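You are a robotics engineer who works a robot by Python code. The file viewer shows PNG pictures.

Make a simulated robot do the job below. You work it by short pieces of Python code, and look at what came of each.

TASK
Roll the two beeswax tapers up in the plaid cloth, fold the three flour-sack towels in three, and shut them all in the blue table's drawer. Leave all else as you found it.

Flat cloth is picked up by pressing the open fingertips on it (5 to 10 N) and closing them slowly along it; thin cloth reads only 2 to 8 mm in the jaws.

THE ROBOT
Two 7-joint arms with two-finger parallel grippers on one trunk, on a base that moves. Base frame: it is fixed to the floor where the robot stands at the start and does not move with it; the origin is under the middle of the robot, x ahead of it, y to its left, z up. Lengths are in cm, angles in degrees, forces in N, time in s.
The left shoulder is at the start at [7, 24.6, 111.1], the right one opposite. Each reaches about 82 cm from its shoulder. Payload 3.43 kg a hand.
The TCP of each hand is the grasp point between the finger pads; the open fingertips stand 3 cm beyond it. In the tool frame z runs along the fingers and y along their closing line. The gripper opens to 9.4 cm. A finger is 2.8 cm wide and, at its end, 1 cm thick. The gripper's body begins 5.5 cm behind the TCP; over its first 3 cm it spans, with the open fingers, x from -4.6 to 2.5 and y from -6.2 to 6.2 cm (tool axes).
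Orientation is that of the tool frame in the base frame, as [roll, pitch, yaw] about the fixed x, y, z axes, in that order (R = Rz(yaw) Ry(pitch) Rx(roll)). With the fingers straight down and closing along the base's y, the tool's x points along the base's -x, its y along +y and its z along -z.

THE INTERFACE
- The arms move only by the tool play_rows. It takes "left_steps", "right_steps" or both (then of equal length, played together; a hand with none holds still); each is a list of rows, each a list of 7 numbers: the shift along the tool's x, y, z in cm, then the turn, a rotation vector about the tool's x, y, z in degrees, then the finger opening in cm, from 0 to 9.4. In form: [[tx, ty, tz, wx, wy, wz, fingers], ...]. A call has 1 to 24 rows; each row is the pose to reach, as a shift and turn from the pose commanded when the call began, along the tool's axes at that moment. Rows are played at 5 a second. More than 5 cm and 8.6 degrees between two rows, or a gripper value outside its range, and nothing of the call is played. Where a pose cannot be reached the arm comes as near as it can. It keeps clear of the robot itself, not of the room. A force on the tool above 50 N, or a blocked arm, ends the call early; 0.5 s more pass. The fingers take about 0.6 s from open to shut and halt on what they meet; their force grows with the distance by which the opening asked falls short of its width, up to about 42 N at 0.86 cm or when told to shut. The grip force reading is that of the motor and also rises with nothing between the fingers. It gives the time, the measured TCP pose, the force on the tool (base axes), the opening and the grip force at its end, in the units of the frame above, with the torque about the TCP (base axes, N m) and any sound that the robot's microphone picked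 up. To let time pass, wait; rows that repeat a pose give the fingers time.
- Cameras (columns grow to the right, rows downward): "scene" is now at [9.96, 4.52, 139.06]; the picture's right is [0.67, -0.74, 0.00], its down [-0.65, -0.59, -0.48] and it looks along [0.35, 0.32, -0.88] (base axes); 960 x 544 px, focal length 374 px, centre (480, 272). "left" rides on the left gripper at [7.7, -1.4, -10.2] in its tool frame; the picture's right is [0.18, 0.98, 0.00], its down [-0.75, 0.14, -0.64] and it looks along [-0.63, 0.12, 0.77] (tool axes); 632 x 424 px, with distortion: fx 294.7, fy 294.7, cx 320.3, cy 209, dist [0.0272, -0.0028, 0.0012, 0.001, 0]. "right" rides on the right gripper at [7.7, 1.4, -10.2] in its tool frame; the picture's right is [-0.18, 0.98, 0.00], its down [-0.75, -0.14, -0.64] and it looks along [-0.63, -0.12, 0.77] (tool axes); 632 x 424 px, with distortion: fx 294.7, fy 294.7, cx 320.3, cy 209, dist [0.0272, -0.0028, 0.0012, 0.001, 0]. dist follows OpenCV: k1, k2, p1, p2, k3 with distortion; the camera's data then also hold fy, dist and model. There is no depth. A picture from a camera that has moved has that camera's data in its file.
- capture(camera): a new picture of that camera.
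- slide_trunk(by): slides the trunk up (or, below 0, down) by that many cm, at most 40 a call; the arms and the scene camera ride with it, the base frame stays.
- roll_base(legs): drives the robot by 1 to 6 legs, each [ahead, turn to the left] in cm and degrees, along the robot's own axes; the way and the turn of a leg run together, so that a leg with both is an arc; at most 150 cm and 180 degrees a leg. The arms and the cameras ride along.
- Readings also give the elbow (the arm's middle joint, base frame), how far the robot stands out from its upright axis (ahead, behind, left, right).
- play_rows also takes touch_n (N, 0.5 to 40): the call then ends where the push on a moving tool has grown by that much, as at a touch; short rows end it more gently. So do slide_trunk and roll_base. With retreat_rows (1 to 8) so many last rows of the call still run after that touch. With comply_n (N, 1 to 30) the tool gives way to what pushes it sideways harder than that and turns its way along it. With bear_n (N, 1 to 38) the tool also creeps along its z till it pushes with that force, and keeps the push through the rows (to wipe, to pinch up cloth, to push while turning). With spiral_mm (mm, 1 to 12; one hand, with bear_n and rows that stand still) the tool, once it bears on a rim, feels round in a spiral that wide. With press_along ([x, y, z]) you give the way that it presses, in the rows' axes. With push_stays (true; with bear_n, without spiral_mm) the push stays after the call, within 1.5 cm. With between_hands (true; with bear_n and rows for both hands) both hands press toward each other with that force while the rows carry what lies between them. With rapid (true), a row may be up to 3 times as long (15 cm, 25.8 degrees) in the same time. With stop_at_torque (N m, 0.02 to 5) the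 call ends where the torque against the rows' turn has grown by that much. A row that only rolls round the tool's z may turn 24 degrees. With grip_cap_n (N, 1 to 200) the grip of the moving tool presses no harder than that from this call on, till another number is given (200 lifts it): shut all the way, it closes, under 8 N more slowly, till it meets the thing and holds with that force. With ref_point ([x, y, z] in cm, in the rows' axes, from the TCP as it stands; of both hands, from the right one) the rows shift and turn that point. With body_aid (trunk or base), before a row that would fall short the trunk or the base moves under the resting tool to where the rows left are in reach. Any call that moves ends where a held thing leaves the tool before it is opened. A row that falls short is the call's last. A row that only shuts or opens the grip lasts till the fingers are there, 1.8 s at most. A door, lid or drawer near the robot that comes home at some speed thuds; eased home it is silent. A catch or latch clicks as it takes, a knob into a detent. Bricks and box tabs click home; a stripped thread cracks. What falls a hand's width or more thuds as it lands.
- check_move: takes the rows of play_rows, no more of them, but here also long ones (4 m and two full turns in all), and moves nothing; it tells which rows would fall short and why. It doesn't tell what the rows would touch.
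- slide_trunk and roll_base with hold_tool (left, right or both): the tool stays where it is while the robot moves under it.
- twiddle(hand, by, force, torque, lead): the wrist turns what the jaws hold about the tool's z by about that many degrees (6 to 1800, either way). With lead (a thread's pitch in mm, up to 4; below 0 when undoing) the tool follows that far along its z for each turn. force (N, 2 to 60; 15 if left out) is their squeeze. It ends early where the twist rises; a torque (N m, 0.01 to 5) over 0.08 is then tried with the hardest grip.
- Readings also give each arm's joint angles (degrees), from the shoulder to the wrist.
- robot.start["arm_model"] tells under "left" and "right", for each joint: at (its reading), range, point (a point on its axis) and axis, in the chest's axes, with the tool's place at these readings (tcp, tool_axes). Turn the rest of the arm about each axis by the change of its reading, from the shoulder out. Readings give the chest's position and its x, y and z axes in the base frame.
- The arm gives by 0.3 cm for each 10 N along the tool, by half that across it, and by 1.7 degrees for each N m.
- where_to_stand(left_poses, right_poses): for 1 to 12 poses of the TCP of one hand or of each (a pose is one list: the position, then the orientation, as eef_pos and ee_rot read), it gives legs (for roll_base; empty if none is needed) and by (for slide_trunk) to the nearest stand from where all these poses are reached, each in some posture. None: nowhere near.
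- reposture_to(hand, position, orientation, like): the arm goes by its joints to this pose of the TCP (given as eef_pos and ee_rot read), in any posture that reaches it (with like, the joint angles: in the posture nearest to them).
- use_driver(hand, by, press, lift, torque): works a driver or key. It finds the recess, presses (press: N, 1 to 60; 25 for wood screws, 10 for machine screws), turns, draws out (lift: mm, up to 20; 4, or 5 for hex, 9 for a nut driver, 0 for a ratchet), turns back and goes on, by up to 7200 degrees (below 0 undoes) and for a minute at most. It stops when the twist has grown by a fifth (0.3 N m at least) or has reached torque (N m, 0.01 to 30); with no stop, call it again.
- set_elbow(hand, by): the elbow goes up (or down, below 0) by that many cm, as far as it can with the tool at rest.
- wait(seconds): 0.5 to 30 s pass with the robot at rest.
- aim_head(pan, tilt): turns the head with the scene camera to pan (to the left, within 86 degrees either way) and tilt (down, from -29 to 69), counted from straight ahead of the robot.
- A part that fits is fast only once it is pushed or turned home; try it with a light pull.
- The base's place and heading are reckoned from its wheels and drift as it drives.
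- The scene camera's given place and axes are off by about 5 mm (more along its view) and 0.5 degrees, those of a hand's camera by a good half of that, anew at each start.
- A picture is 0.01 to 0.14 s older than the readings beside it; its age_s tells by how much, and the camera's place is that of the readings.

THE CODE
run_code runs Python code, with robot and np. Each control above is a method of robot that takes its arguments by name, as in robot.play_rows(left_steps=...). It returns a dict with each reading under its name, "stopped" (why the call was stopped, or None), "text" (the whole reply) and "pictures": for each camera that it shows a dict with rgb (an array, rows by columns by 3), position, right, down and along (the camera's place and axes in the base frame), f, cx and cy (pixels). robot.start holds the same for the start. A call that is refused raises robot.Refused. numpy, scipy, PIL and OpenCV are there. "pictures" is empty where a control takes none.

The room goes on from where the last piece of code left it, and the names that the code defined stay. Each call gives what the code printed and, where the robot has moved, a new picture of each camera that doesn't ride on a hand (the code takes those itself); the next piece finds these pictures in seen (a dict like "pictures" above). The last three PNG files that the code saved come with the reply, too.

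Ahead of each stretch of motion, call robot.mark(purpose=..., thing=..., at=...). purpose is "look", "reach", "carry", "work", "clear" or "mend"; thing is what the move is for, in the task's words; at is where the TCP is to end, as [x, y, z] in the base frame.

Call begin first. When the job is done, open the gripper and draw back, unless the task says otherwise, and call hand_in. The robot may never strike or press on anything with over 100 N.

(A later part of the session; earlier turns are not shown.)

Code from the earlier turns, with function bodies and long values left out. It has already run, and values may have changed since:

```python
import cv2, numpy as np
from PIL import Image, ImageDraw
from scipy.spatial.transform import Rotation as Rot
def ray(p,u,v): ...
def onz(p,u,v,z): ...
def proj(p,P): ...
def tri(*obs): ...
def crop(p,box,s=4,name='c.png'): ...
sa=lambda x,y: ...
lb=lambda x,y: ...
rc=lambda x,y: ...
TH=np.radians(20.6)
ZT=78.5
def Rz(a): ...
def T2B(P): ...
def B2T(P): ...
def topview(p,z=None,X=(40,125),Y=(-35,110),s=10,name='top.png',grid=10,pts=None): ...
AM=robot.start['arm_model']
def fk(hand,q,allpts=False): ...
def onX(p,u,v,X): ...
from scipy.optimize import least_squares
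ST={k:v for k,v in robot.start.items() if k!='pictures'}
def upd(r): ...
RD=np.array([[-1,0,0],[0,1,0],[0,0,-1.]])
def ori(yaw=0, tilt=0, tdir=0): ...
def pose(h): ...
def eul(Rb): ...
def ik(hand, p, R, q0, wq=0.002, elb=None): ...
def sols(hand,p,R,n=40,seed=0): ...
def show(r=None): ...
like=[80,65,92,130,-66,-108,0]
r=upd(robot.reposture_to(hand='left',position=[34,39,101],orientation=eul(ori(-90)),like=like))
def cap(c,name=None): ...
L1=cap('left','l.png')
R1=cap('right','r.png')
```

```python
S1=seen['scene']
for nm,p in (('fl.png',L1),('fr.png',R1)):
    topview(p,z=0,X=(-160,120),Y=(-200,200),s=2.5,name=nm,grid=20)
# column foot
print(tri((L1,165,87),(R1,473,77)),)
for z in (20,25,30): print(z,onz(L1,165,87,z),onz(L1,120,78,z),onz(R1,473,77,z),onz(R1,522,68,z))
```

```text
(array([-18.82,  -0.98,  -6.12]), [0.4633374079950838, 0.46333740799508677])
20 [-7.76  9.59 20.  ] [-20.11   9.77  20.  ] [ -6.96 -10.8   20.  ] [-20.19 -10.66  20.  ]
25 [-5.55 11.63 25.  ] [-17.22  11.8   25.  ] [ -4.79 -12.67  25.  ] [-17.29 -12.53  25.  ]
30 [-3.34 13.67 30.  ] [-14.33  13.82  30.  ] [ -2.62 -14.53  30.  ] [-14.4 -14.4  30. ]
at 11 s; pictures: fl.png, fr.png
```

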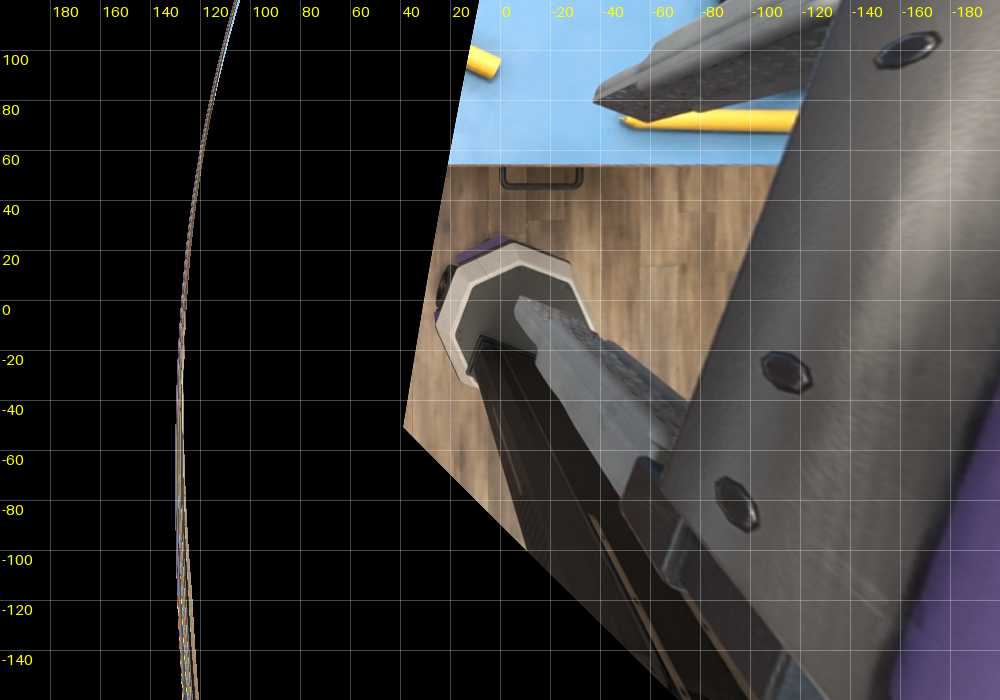

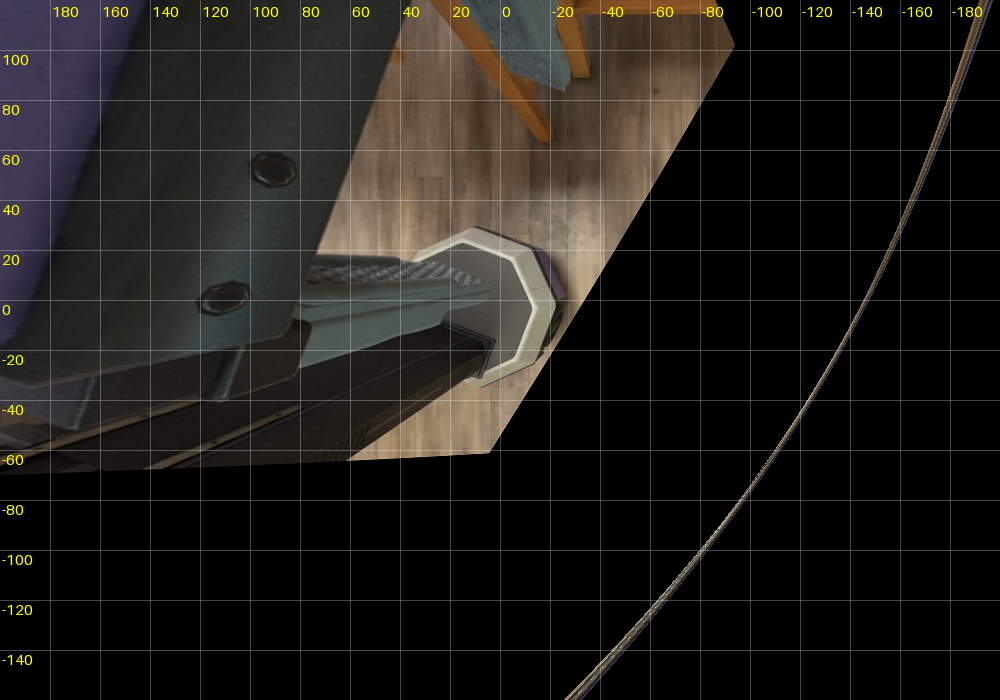

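```python
robot.mark(purpose='reach',thing='beeswax tapers',at=T2B([58,3,101]).tolist())
r=upd(robot.roll_base(legs=[[0,100.8],[24.3,0],[27.9,-80]])); print(r['stopped'],r['robot x, y, heading'],B2T(r['chest position']))
r=upd(robot.aim_head(pan=0,tilt=55)); show(r)
S=cap('scene'); topview(S)
```

```text
None [8.86, 45.57, 20.3] [ 24.3   39.88 121.08]
left T [ 58.51  78.75 100.99] z [-0. -0. -1.] x [ 0.01  1.   -0.  ] open 9.39 gf 0.1 F [-0.35 -0.08  0.  ] q [83, 102, 94, 133, -57, -106, -26]
right T [ 58.13   2.72 101.04] z [-0.  0. -1.] x [-0. -1. -0.] open 9.39 gf 0.1 F [ 0.21 -0.29 -0.2 ] q [110, 101, 69, 135, -57, -112, -19]
t 22.3 stopped None sound None
at 22 s; pictures: scene, top.png
```

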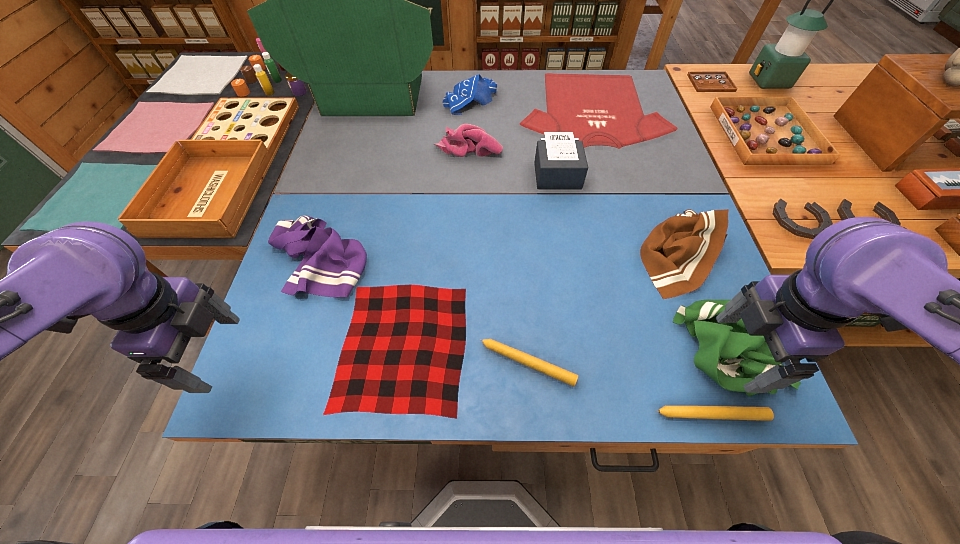

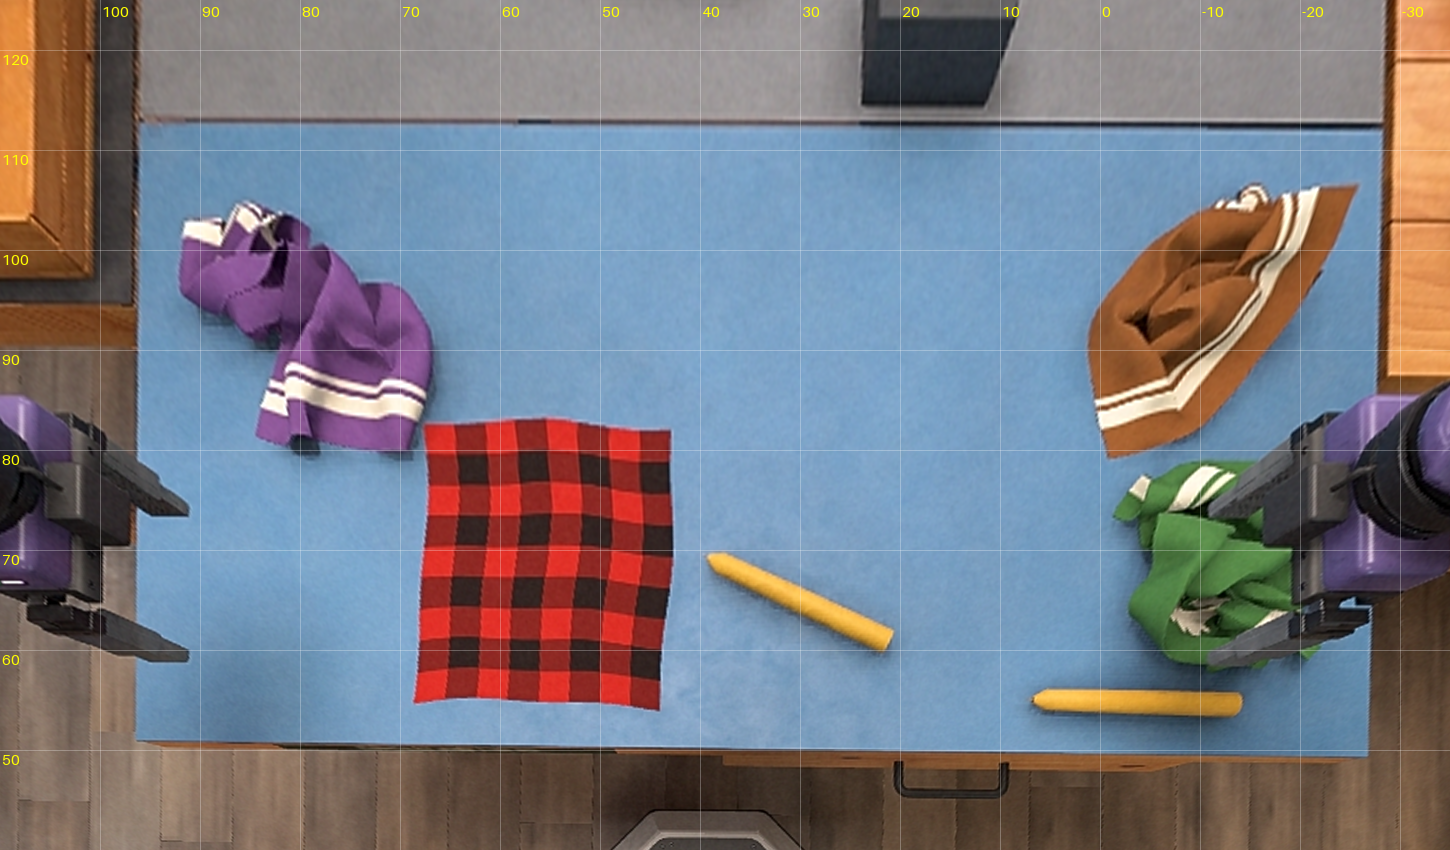

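```python
TH=np.radians(20.3)
def tipbox(h):
    p,R=pose(h); o=ST[h+'_opening']/2; out=[]
    for sg in (-1,1):
        out.append([T2B(p+R@np.array([x,sg*y,3.0])) for x,y in ((-1.4,o),(1.4,o),(1.4,o+1),(-1.4,o+1))])
    return np.array(out)
def overlay(p,box,s,name,polys=(),pts=()):
    im=Image.fromarray(p['rgb']).crop(box); im=im.resize((im.width*s,im.height*s),Image.BICUBIC); d=ImageDraw.Draw(im)
    for poly in polys:
        uv=(proj(p,poly)+.5-np.array(box[:2]))*s; d.line([tuple(a) for a in list(uv)+[uv[0]]],fill=(0,255,0),width=1)
    for q in pts:
        u,v=(proj(p,q)[0]+.5-np.array(box[:2]))*s; d.ellipse([u-3,v-3,u+3,v+3],outline=(0,255,255))
    if name: im.save(name)
    return im
def side(ims,name):
    W=sum(i.width for i in ims);H=max(i.height for i in ims);o=Image.new('RGB',(W,H));x=0
    for i in ims:o.paste(i,(x,0));x+=i.width
    o.save(name)
side([overlay(S,(160,280,260,410),6,None,tipbox('left')),overlay(S,(700,280,800,410),6,None,tipbox('right'))],'a.png')
L=cap('left');R_=cap('right')
side([overlay(L,(0,0,632,424),1,None,tipbox('left')),overlay(R_,(0,0,632,424),1,None,tipbox('right'))],'b.png')
topview(S,z=ZT+1,X=(45,90),Y=(-20,75),s=16,grid=5)
```

```text
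at 22 s; pictures: a.png, b.png, top.png
```

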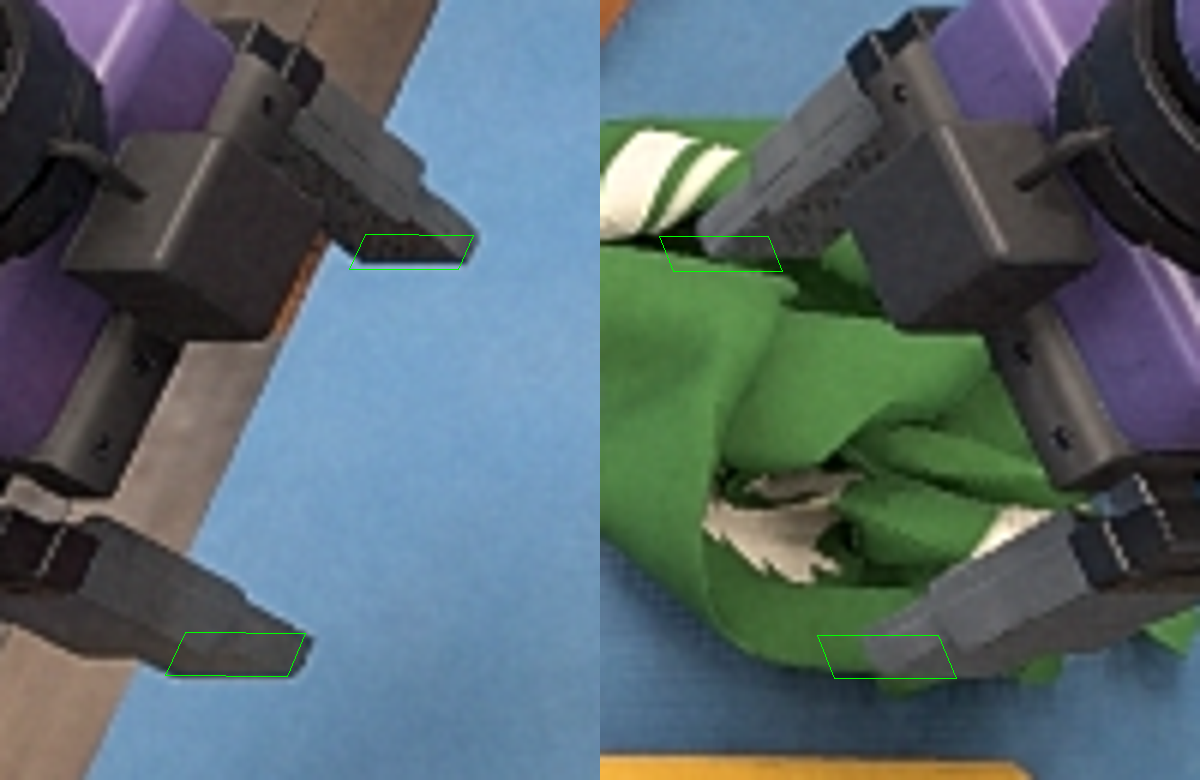

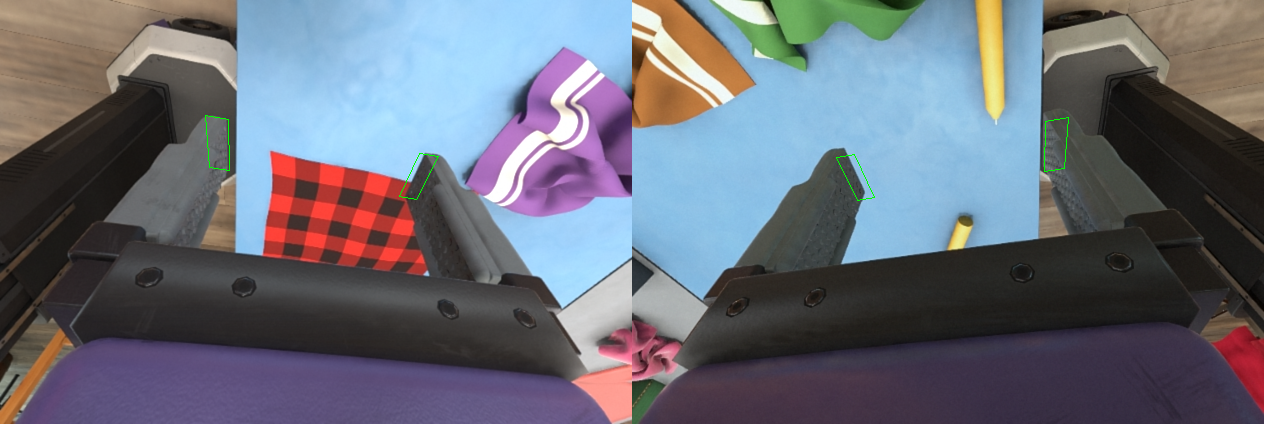

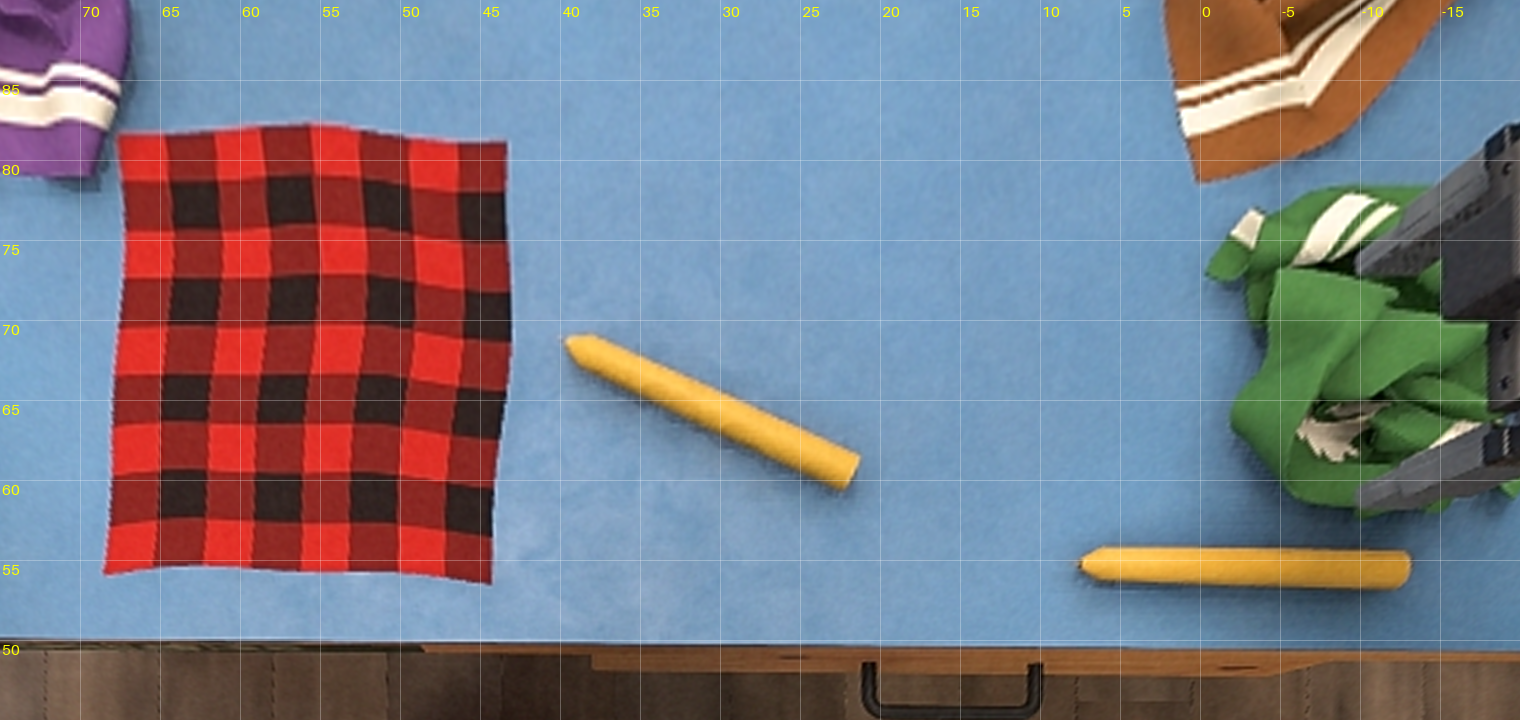

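```python
def zoom(p,c,r=20,s=8):
    box=(int(c[0]-r),int(c[1]-r),int(c[0]+r),int(c[1]+r))
    im=Image.fromarray(p['rgb']).crop(box).resize((2*r*s,2*r*s),Image.BICUBIC); d=ImageDraw.Draw(im)
    u=(c[0]+.5-box[0])*s;v=(c[1]+.5-box[1])*s; d.line([(u-6,v),(u+6,v)],fill=(0,255,0)); d.line([(u,v-6),(u,v+6)],fill=(0,255,0))
    return im
def grid(rows,name):
    W=max(sum(i.width for i in r) for r in rows);H=sum(max(i.height for i in r) for r in rows);o=Image.new('RGB',(W,H));y=0
    for r in rows:
        x=0
        for i in r:o.paste(i,(x,y));x+=i.width
        y+=max(i.height for i in r)
    o.save(name)
M=[((324,414),L,(271,151)),((663,299),R_,(124,86)),((658,412),R_,(365,121)),((281,291),L,(563,47)),((356,287),L,(466,193)),((574.5,380),R_,(333,220))]
grid([[zoom(S,m[0],14,8) for m in M],[zoom(m[1],m[2],14,8) for m in M]],'a.png')
for m in M:
    X,e=tri((S,*m[0]),(m[1],*m[2])); print(B2T(X),np.round(e,2))
```

```text
[54.05 68.4  79.41] [0.15 0.15]
[77.32  1.12 81.13] [0.15 0.15]
[54.2   8.67 81.55] [0.12 0.12]
[80.66 84.43 79.02] [0.05 0.05]
[80.19 67.23 80.29] [0.67 0.67]
[59.88 22.42 81.06] [0.08 0.08]
at 22 s; pictures: a.png
```

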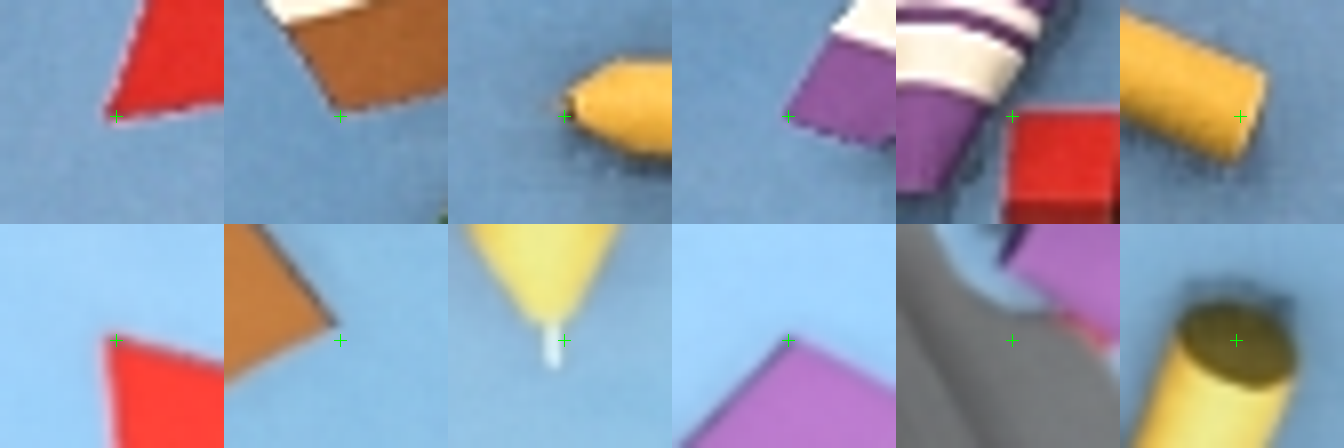

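```python
CAL={'scene':np.zeros(6),'left':np.zeros(6),'right':np.zeros(6)}
def fix(p,c):
    A=np.stack([p['right'],p['down'],p['along']],1).astype(float)
    U,_,Vt=np.linalg.svd(A);A=U@Vt
    q=dict(p); q['position']=np.array(p['position'])+A@c[:3]
    A2=A@Rot.from_rotvec(np.radians(c[3:])).as_matrix()
    q['right'],q['down'],q['along']=A2.T; return q
OBS=[((323,414.7),'left',L,(270,150),0.3),((662.5,298.7),'right',R_,(123.7,84),0.4),((658.6,411),'right',R_,(363.5,119),1.1),((280.8,291),'left',L,(563,46.5),0.5),((574.8,379.7),'right',R_,(333,220.6),1.1)]
tl=tipbox('left');tr=tipbox('right')
TIPS=[(tl[0][0],(237.5,324.3)),(tl[1][0],(209,392.5))]
print(proj(S,tl.reshape(-1,3)),proj(S,tr.reshape(-1,3)))
def res(x):
    cs={'scene':x[0:6],'left':x[6:12],'right':x[12:18]};zt=x[18];r=[]
    r+=list(cs['scene']/np.array([.5,.5,.8,.5,.5,.5]))
    for h in('left','right'): r+=list(cs[h]/np.array([.3,.3,.4,.3,.3,.3]))
    s=fix(S,cs['scene'])
    for a,h,p,b,dz in OBS:
        X=onz(fix(p,cs[h]),*b,zt+dz); r+=list((proj(s,X)[0]-a)/1.0)
    # fingertips: inner (tool -x) ends
    for tb,du,dv in ((tl,1,-0.5),(tr,6.5,-1)):
        P=tb.reshape(-1,3).mean(0); r+=list((proj(s,P)[0]-proj(S,P)[0]-[du,dv])/1.5)
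    return np.array(r)
s=least_squares(res,np.r_[np.zeros(18),79.5]); print(s.x,s.fun[18:])
CAL={'scene':s.x[0:6],'left':s.x[6:12],'right':s.x[12:18]}; ZT=s.x[18]
def cap(c,name=None):
    p=robot.capture(camera=c)['pictures'][c]
    if name: Image.fromarray(p['rgb']).save(name)
    q=fix(p,CAL[c]); q['raw']=p; return q
S=cap('scene'); topview(S,z=ZT+1,X=(45,90),Y=(-20,75),s=16,grid=5)
for uv in [(323,414.7),(457,418),(466,289),(356,286)]: print(B2T(onz(S,*uv,ZT+.2)))
for uv in [(658.6,411),(773,414.5),(482,342),(575.5,380)]: print(B2T(onz(S,*uv,ZT+1.1)))
```

```text
[[210.41 385.04]
 [190.41 384.96]
 [187.16 392.15]
 [207.38 392.24]
 [235.9  324.47]
 [217.76 324.4 ]
 [220.37 318.62]
 [238.33 318.68]] [[711.78 324.79]
 [729.98 324.79]
 [727.5  319.  ]
 [709.49 318.99]
 [735.8  385.44]
 [755.88 385.45]
 [758.96 392.65]
 [738.66 392.65]]
[-0.18  0.19  0.49 -0.04 -0.26  0.1   0.06  0.06  0.15 -0.04 -0.    0.1  -0.08  0.02  0.05 -0.01 -0.03 -0.09 79.47] [ 0.25  0.12  0.7  -0.06 -0.45 -0.26 -0.51 -0.05 -0.1   0.49  0.32 -0.1  -0.3  -0.01]
[53.96 68.77 79.67]
[53.42 44.67 79.67]
[80.63 43.72 79.67]
[81.43 68.12 79.67]
[54.45  8.85 80.57]
[ 53.87 -11.12  80.57]
[67.65 40.2  80.57]
[60.02 22.79 80.57]
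at 22 s; pictures: top.png
```

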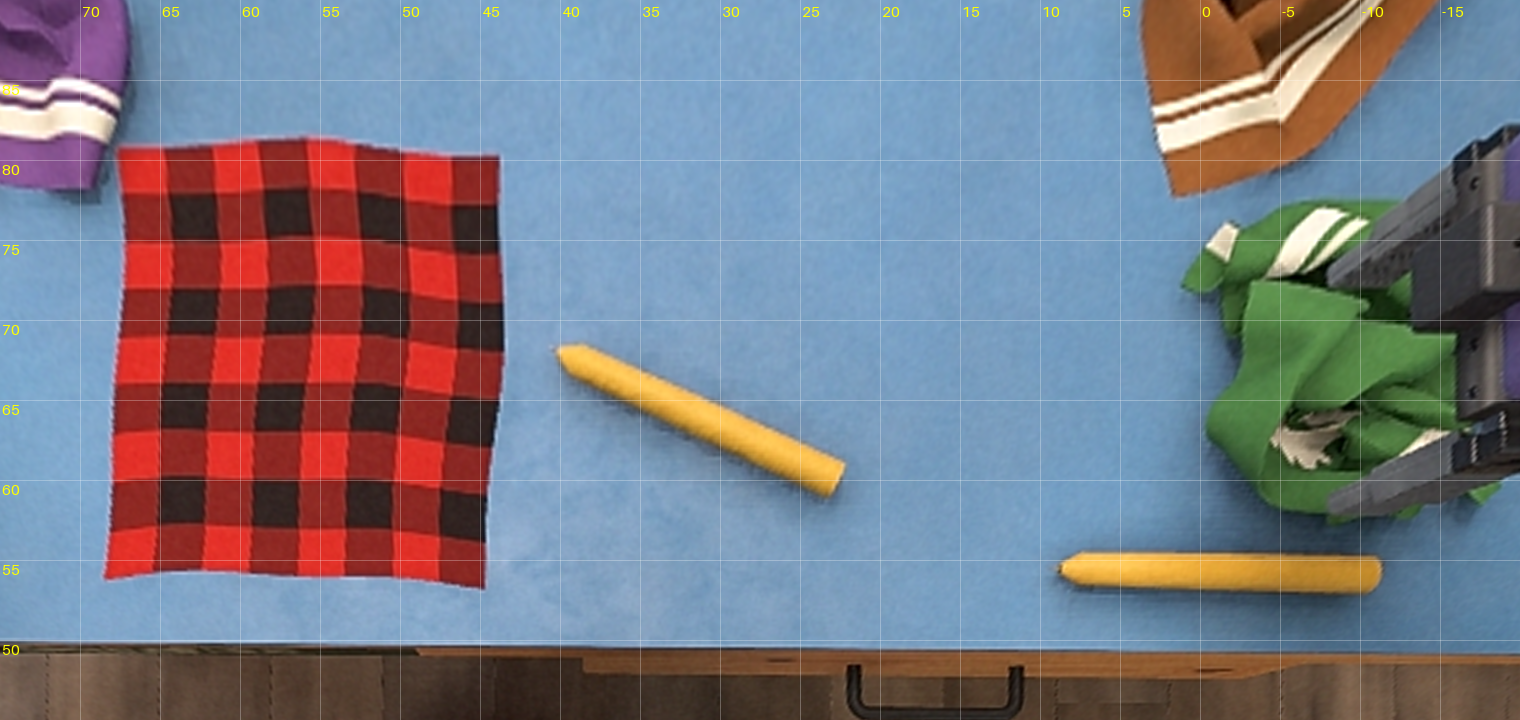

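```python
from scipy.interpolate import PchipInterpolator
def ori2(yaw,tx=0,ty=0):
    t=np.hypot(tx,ty); return ori(yaw,t,np.degrees(np.arctan2(ty,tx)))
YAW0={'left':-90,'right':90}
OPEN={'left':9.4,'right':9.4}
def cur(h):
    p,R=pose(h); z=R[:,2]; t=np.degrees(np.arccos(np.clip(-z[2],-1,1))); d=np.arctan2(z[1],z[0])
    M=ori(0,t,np.degrees(d))@RD.T; Q=M.T@R@RD.T; yaw=np.degrees(np.arctan2(Q[1,0],Q[0,0]))
    yaw=(yaw-YAW0[h]+180)%360-180+YAW0[h]
    tip=p+3*z
    return np.array([tip[0],tip[1],tip[2]-ZT,yaw,t*np.cos(d),t*np.sin(d),OPEN[h]])
def w2pose(w):
    R=ori2(*w[3:6]); return np.array([w[0],w[1],w[2]+ZT])-3*R[:,2],R
def fill(prev,w):
    w=list(w)+[None]*(7-len(w)); return np.array([a if b is None else b for a,b in zip(prev,w)],float)
def plan(L=None,R=None,n=None,v=3.5,wv=7.0):
    # L,R: lists of waypoints (x,y,h,yaw,tx,ty,open) of the fingertips, in table axes; None keeps a value
    hs={h:ws for h,ws in (('left',L),('right',R)) if ws is not None}
    K={}
    for h,ws in hs.items():
        k=[cur(h)]
        for w in ws: k.append(fill(k[-1],w))
        K[h]=np.array(k)
    m=len(next(iter(K.values())))-1
    ns=[]
    for i in range(m):
        need=1
        for h in K:
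            (p0,R0),(p1,R1)=w2pose(K[h][i]),w2pose(K[h][i+1])
            need=max(need,np.linalg.norm(p1-p0)/v,np.degrees(Rot.from_matrix(R1@R0.T).magnitude())/wv)
        ns.append(int(np.ceil(need-1e-6)) if (n is None or n[i] is None) else n[i])
    for it in range(30):
        t=np.r_[0,np.cumsum(ns)]; out={}; bad=set()
        for h in K:
            W=PchipInterpolator(t,K[h])(np.arange(t[-1]+1)); P=[w2pose(w) for w in W]
            for j in range(1,len(P)):
                if np.linalg.norm(P[j][0]-P[j-1][0])>4.8 or np.degrees(Rot.from_matrix(P[j][1]@P[j-1][1].T).magnitude())>8.3: bad.add(int(np.searchsorted(t,j)-1))
            out[h]=W[1:]
        if not bad: break
        for i in bad: ns[i]+=1
    return out
def rows(h,W):
    p0,R0=pose(h); out=[]
    for w in W:
        p,R=w2pose(w)
        out.append([float(a) for a in np.r_[R0.T@(p-p0),np.degrees(Rot.from_matrix(R0.T@R).as_rotvec()),np.clip(w[6],0,9.4)]])
    return out
def check(L=None,R=None,**kw):
    pl=plan(L,R,**kw); a={}
    for h,W in pl.items():
        idx=np.unique(np.round(np.linspace(0,len(W)-1,min(24,len(W)))).astype(int)); a[h+'_steps']=rows(h,W[idx])
    r=robot.check_move(**a); print('check:',r['text']); return r
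def say():
    for h in ('left','right'):
        print(' ',h[0].upper(),cur(h)[:6].round(2),'op',ST[h+'_opening'],'gf',ST[h+'_gripper_force'],'F',B2T(ST[h+'_ft_force']).round(1),'q',np.round(ST[h+'_joint angles']).astype(int).tolist())
KNOWN=set(ST.keys())|{'text','pictures'}
def go(L=None,R=None,n=None,v=3.5,wv=7.0,quiet=False,**kw):
    pl=plan(L,R,n,v,wv); N=len(next(iter(pl.values()))); parts=int(np.ceil(N/24)); cuts=np.round(np.linspace(0,N,parts+1)).astype(int)
    for a,b in zip(cuts[:-1],cuts[1:]):
        r=upd(robot.play_rows(**{h+'_steps':rows(h,W[a:b]) for h,W in pl.items()},**kw))
        for h,W in pl.items(): OPEN[h]=float(W[b-1][6])
        ex={k:x for k,x in r.items() if k not in KNOWN}
        l0=r['text'].split('time:')[0].strip()
        if ex or l0 or r['stopped']: print('  >>',r['stopped'],l0,ex)
        if r['stopped']: break
    if not quiet: print(' t',r['time'],'rows',N); say()
    return r
def mark(purpose,thing,w): robot.mark(purpose=purpose,thing=thing,at=[float(a) for a in T2B([w[0],w[1],w[2]+ZT+3])])
_=None
Lw=[(63,42,11,-108,0,0,6),(63.8,31.3,3.5,-113.7,0,0,5)]
Rw=[(55,0,9,89,0,0,5),(54.2,-1.3,3.5,88.3,0,0,4.2)]
check(Lw,Rw)
mark('reach','beeswax tapers',(63.8,31.3,0.2))
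go(Lw,Rw)
L=cap('left');R_=cap('right')
def hands(name='h.png',s=1):
    ims=[Image.fromarray(cap(h)['rgb']).resize((int(632*s),int(424*s)),Image.BICUBIC) for h in('left','right')]; side(ims,name)
hands()
```

```text
check: every row is in reach
  >> None  {"left joints allow a turn about the tool's z of": [170.0, -170.0], "right joints allow a turn about the tool's z of": [210.0, -130.0]}
 t 25.9 rows 15
  L [  63.78   31.26    3.49 -113.9     0.09   -0.04] op 4.9 gf 0.0 F [-0.3 -0.1  0.1] q [69, 4, 85, 87, -81, -99, 2]
  R [54.18 -1.29  3.52 88.5   0.11  0.2 ] op 4.19 gf 0.0 F [ 0.  -0.2  0.5] q [104, 107, 47, 128, -89, -82, -38]
at 26 s; pictures: scene, h.png
```

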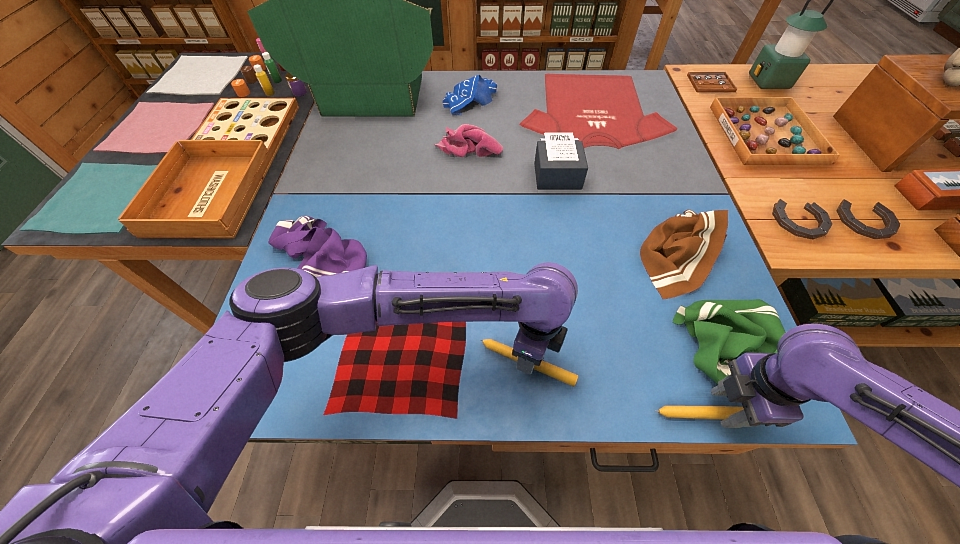

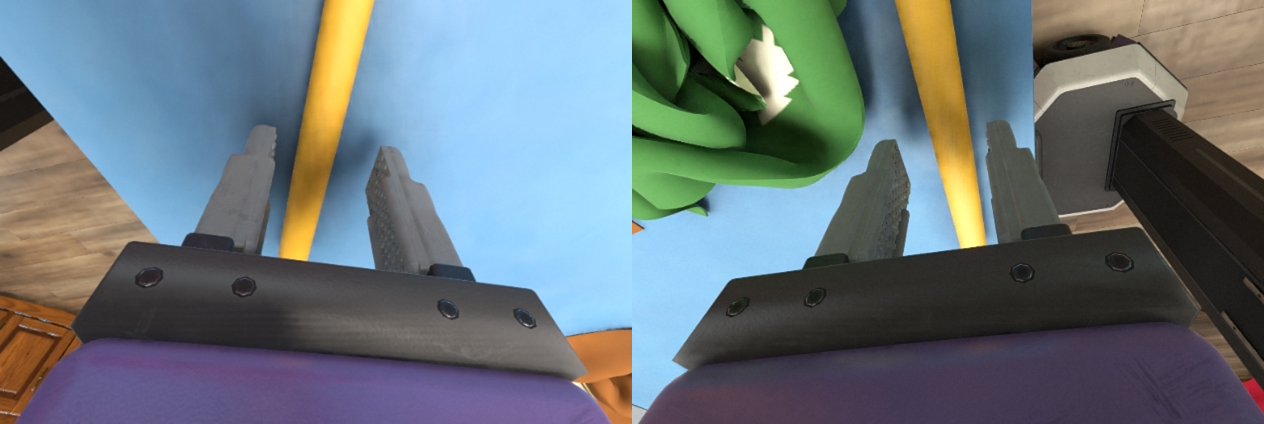

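```python
KNOWN|={"left joints allow a turn about the tool's z of","right joints allow a turn about the tool's z of"}
go([(_,_,1.0),(_,_,-0.8)],[(_,_,1.0),(_,_,-0.8)],n=[2,6],touch_n=3)
```

```text
>> stopped in row 5 (right hand): the force on the tool changed by as much as was asked; the commanded pose now lies on the row's line, as far along as the tool got  {'stopped in row 5 (right hand)': "the force on the tool changed by as much as was asked; the commanded pose now lies on the row's line, as far along as the tool got"}
 t 28.0 rows 8
  L [  63.81   31.26    0.61 -113.8     0.09   -0.04] op 4.9 gf 0.1 F [ 0.  -0.2  0.6] q [66, 4, 84, 84, -84, -96, -1]
  R [54.24 -1.33  0.53 88.5   0.1   0.1 ] op 4.19 gf 0.0 F [ 1.3 -0.6  0.9] q [103, 103, 42, 125, -93, -75, -39]
at 28 s; pictures: scene
```

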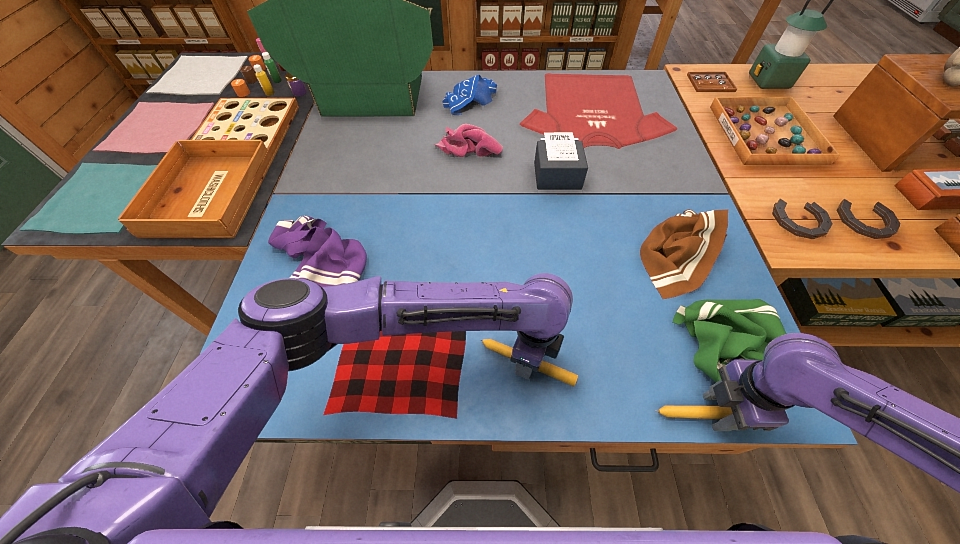

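```python
ZT=80.0
S0b=S['raw']; Lb=robot.capture(camera='left')['pictures']['left']
S_save=S; S=S0b
s=least_squares(lambda x:res(np.r_[x,80.0]),np.zeros(18)); print(s.x,s.fun[18:])
CAL={'scene':s.x[0:6],'left':s.x[6:12],'right':s.x[12:18]}
S=fix(S0b,CAL['scene'])
for uv in [(323,414.7),(457,418),(466,289),(356,286)]: print(B2T(onz(S,*uv,ZT+.2)))
for uv in [(658.6,411),(773,414.5),(482,342),(575.5,380)]: print(B2T(onz(S,*uv,ZT+1.1)))
def go(L=None,R=None,n=None,v=3.5,wv=7.0,quiet=False,**kw):
    pl=plan(L,R,n,v,wv); N=len(next(iter(pl.values()))); parts=int(np.ceil(N/24)); cuts=np.round(np.linspace(0,N,parts+1)).astype(int)
    for a,b in zip(cuts[:-1],cuts[1:]):
        r=upd(robot.play_rows(**{h+'_steps':rows(h,W[a:b]) for h,W in pl.items()},**kw))
        for h,W in pl.items(): OPEN[h]=float(W[b-1][6])
        ex={k:x for k,x in r.items() if k not in KNOWN and not k.startswith('stopped')}
        l0=r['text'].split('time:')[0].strip()
        if ex or l0 or r['stopped']: print('  >>',r['stopped'] or l0,ex)
        if r['stopped']: break
    if not quiet: print(' t',r['time'],'rows',N); say()
    return r
go([(_,_,0.15,_,_,_,2.6),(_,_,0.15,_,_,_,0),()],[(_,_,0.15,_,_,_,2.6),(_,_,0.15,_,_,_,0),()],n=[2,1,2],grip_cap_n=12)
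```

```text
[-0.17  0.16  0.43 -0.01 -0.26  0.09 -0.02  0.33  0.13 -0.19 -0.06  0.11  0.02  0.29  0.02 -0.18  0.02 -0.1 ] [-0.1  -0.21  0.75  0.12 -0.27 -0.5  -0.6   0.15  0.1   0.39  0.48  0.09 -0.46  0.2 ]
[53.87 68.58 80.2 ]
[53.34 44.64 80.2 ]
[80.37 43.69 80.2 ]
[81.16 67.94 80.2 ]
[54.35  9.06 81.1 ]
[ 53.79 -10.77  81.1 ]
[67.46 40.2  81.1 ]
[59.89 22.91 81.1 ]
  >>  {'left_mean force': [-0.18, -0.61, -0.07], 'right_mean force': [0.16, -0.08, 0.93]}
 t 30.7 rows 5
  L [  63.84   31.25    0.12 -113.8     0.     -0.  ] op 2.11 gf 8.1 F [-0.6 -0.7  0.1] q [66, 4, 84, 84, -84, -96, -1]
  R [54.25 -1.32  0.13 88.5   0.01  0.2 ] op 2.11 gf 10.4 F [0.2 0.2 0.9] q [103, 103, 42, 125, -93, -75, -39]
at 31 s; pictures: scene
```

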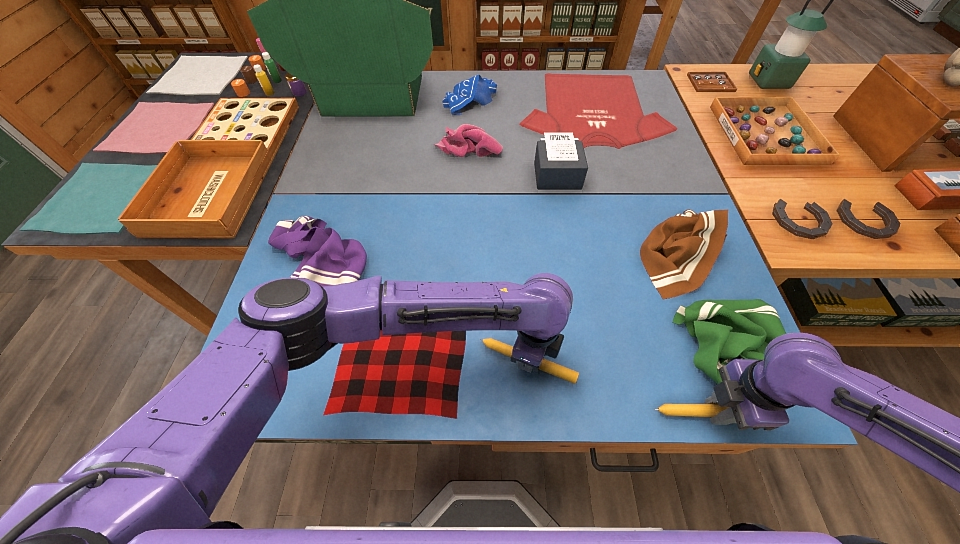

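```python
KNOWN|={'left_mean force','right_mean force'}
Lw=[(64.5,33,3.5,-112),(71.5,52,4,-94),(72.4,55,1.2,-91.5),(72.4,55,0.42)]
Rw=[(54.3,-1,3.5),(57,10,6),(60,18,6),(61,20,6)]
check(Lw,Rw)
mark('carry','beeswax tapers',(72.4,55,0.4))
go(Lw,Rw,n=[3,7,4,3])
hands()
```

```text
check: every row is in reach
 t 34.7 rows 17
  L [ 72.31  55.06   0.48 -91.5    0.1   -0.1 ] op 2.11 gf 8.7 F [-0.2 -0.  -0.5] q [67, 40, 88, 96, -83, -90, -6]
  R [61.05 20.    5.97 88.5   0.01  0.2 ] op 2.11 gf 10.9 F [-0.3 -0.8 -0.3] q [103, 56, 52, 128, -81, -75, 4]
at 35 s; pictures: scene, h.png
```

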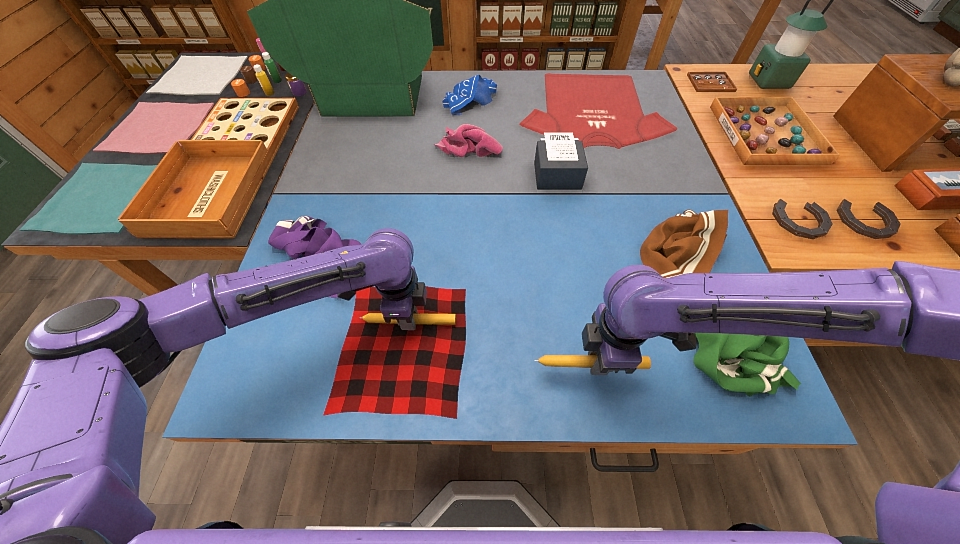

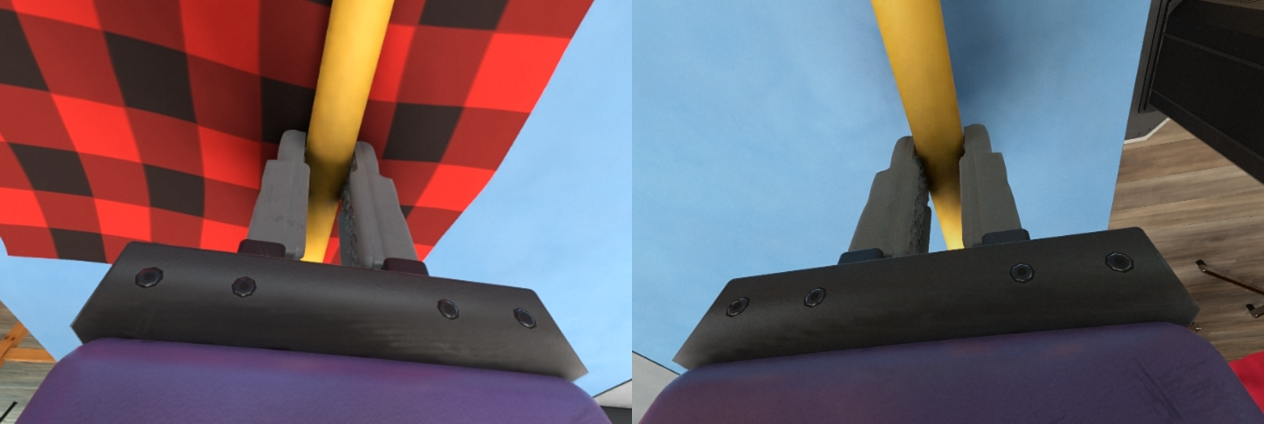

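```python
mark('clear','beeswax tapers',(76,72,8))
go([(72.35,55.05,0.3,_,_,_,0),(_,_,0.3,_,_,_,3.2),()],n=[1,1,1],quiet=True)
Lw=[(72.35,55.05,3.5),(75,68,7,_,_,_,4.5),(77.5,77,8.5,_,_,_,5),(),()]
Rw=[(61.5,22,6),(64,34,5.5),(68,50,3.5,88.7),(68.9,54.8,1.2),(68.9,54.8,0.33)]
check(Lw,Rw)
mark('carry','beeswax tapers',(68.9,54.8,0.3))
go(Lw,Rw,n=[3,4,4,4,3])
hands()
```

```text
check: every row is in reach
 t 39.8 rows 19
  L [ 77.42  76.97   8.54 -91.1   -0.1    0.2 ] op 5.08 gf 0.0 F [-0.2 -0.8  0. ] q [72, 62, 97, 88, -69, -97, -35]
  R [69.02 54.78  0.19 88.5   0.01  0.2 ] op 2.11 gf 10.5 F [0.3 0.3 1.1] q [80, -16, 66, 57, -64, -78, 8]
at 40 s; pictures: scene, h.png
```

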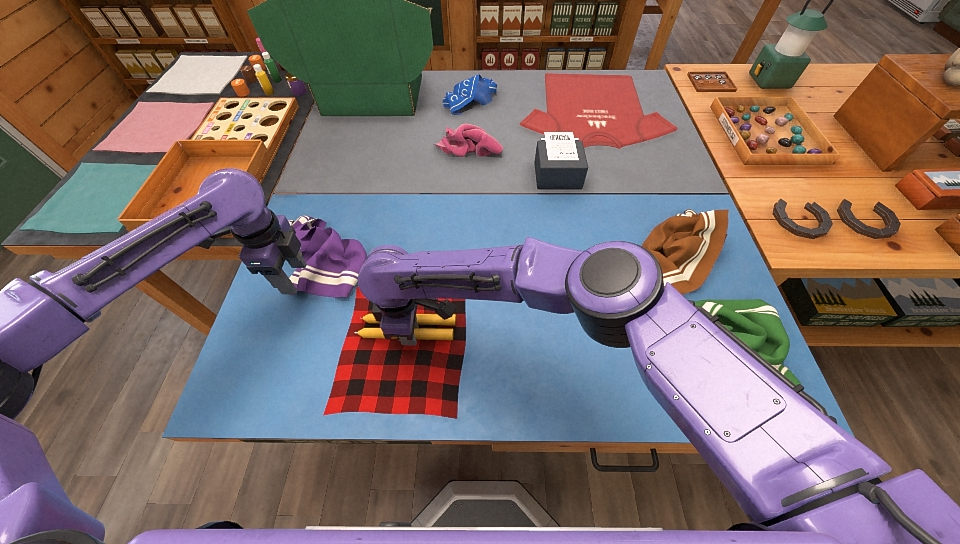

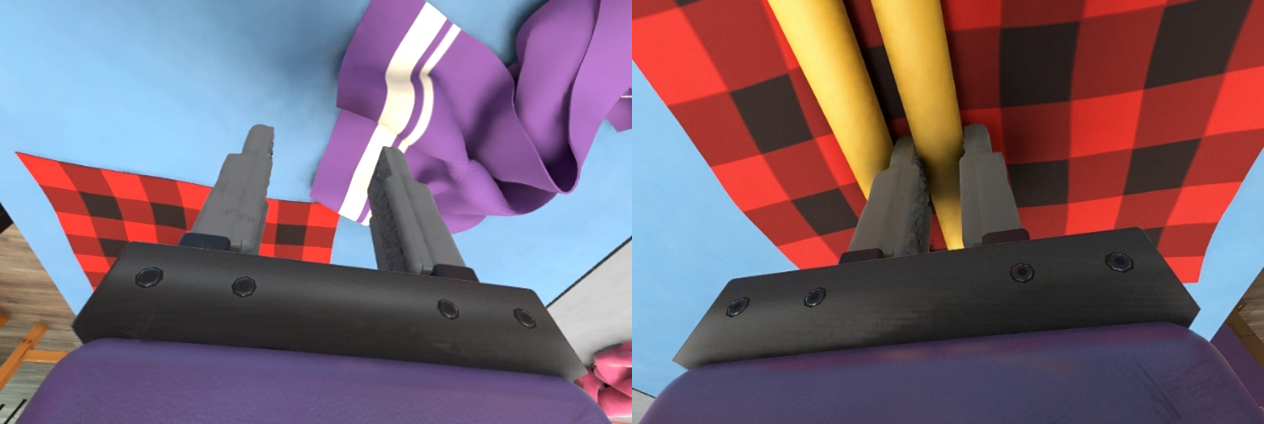

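```python
mark('clear','beeswax tapers',(68.8,54.8,3.5))
go(R=[(68.85,54.8,0.25,_,_,_,2.8),()],n=[1,1],quiet=True)
Lw=[(77.4,76,8.5),(77.6,70,6.5),(77.8,63.5,3,-91,0,0,5)]
Rw=[(68.85,54.8,3.2),(73,50.5,4.5,_,_,_,4),(77.3,47.8,3,88,0,0,5)]
check(Lw,Rw)
mark('reach','plaid cloth',(77.3,47.8,0))
go(Lw,Rw,n=[3,3,4])
hands()
L=cap('left');R_=cap('right');S=cap('scene')
ims=[]
for p in (L,R_,S):
    topview(p,z=ZT+.15,X=(62,90),Y=(38,74),s=15,grid=2,name='t.png'); ims.append(Image.open('t.png').copy())
side(ims,'t.png')
```

```text
check: every row is in reach
 t 43.2 rows 10
  L [ 77.73  63.47   3.   -91.1    0.19  -0.3 ] op 5.08 gf 0.1 F [ 0.  -0.2  0. ] q [70, 46, 92, 87, -77, -91, -21]
  R [77.27 47.79  3.01 88.1   0.   -0.  ] op 4.96 gf 0.0 F [ 0.3 -0.2  0.4] q [82, -8, 69, 52, -60, -83, -4]
at 43 s; pictures: scene, h.png, t.png
```

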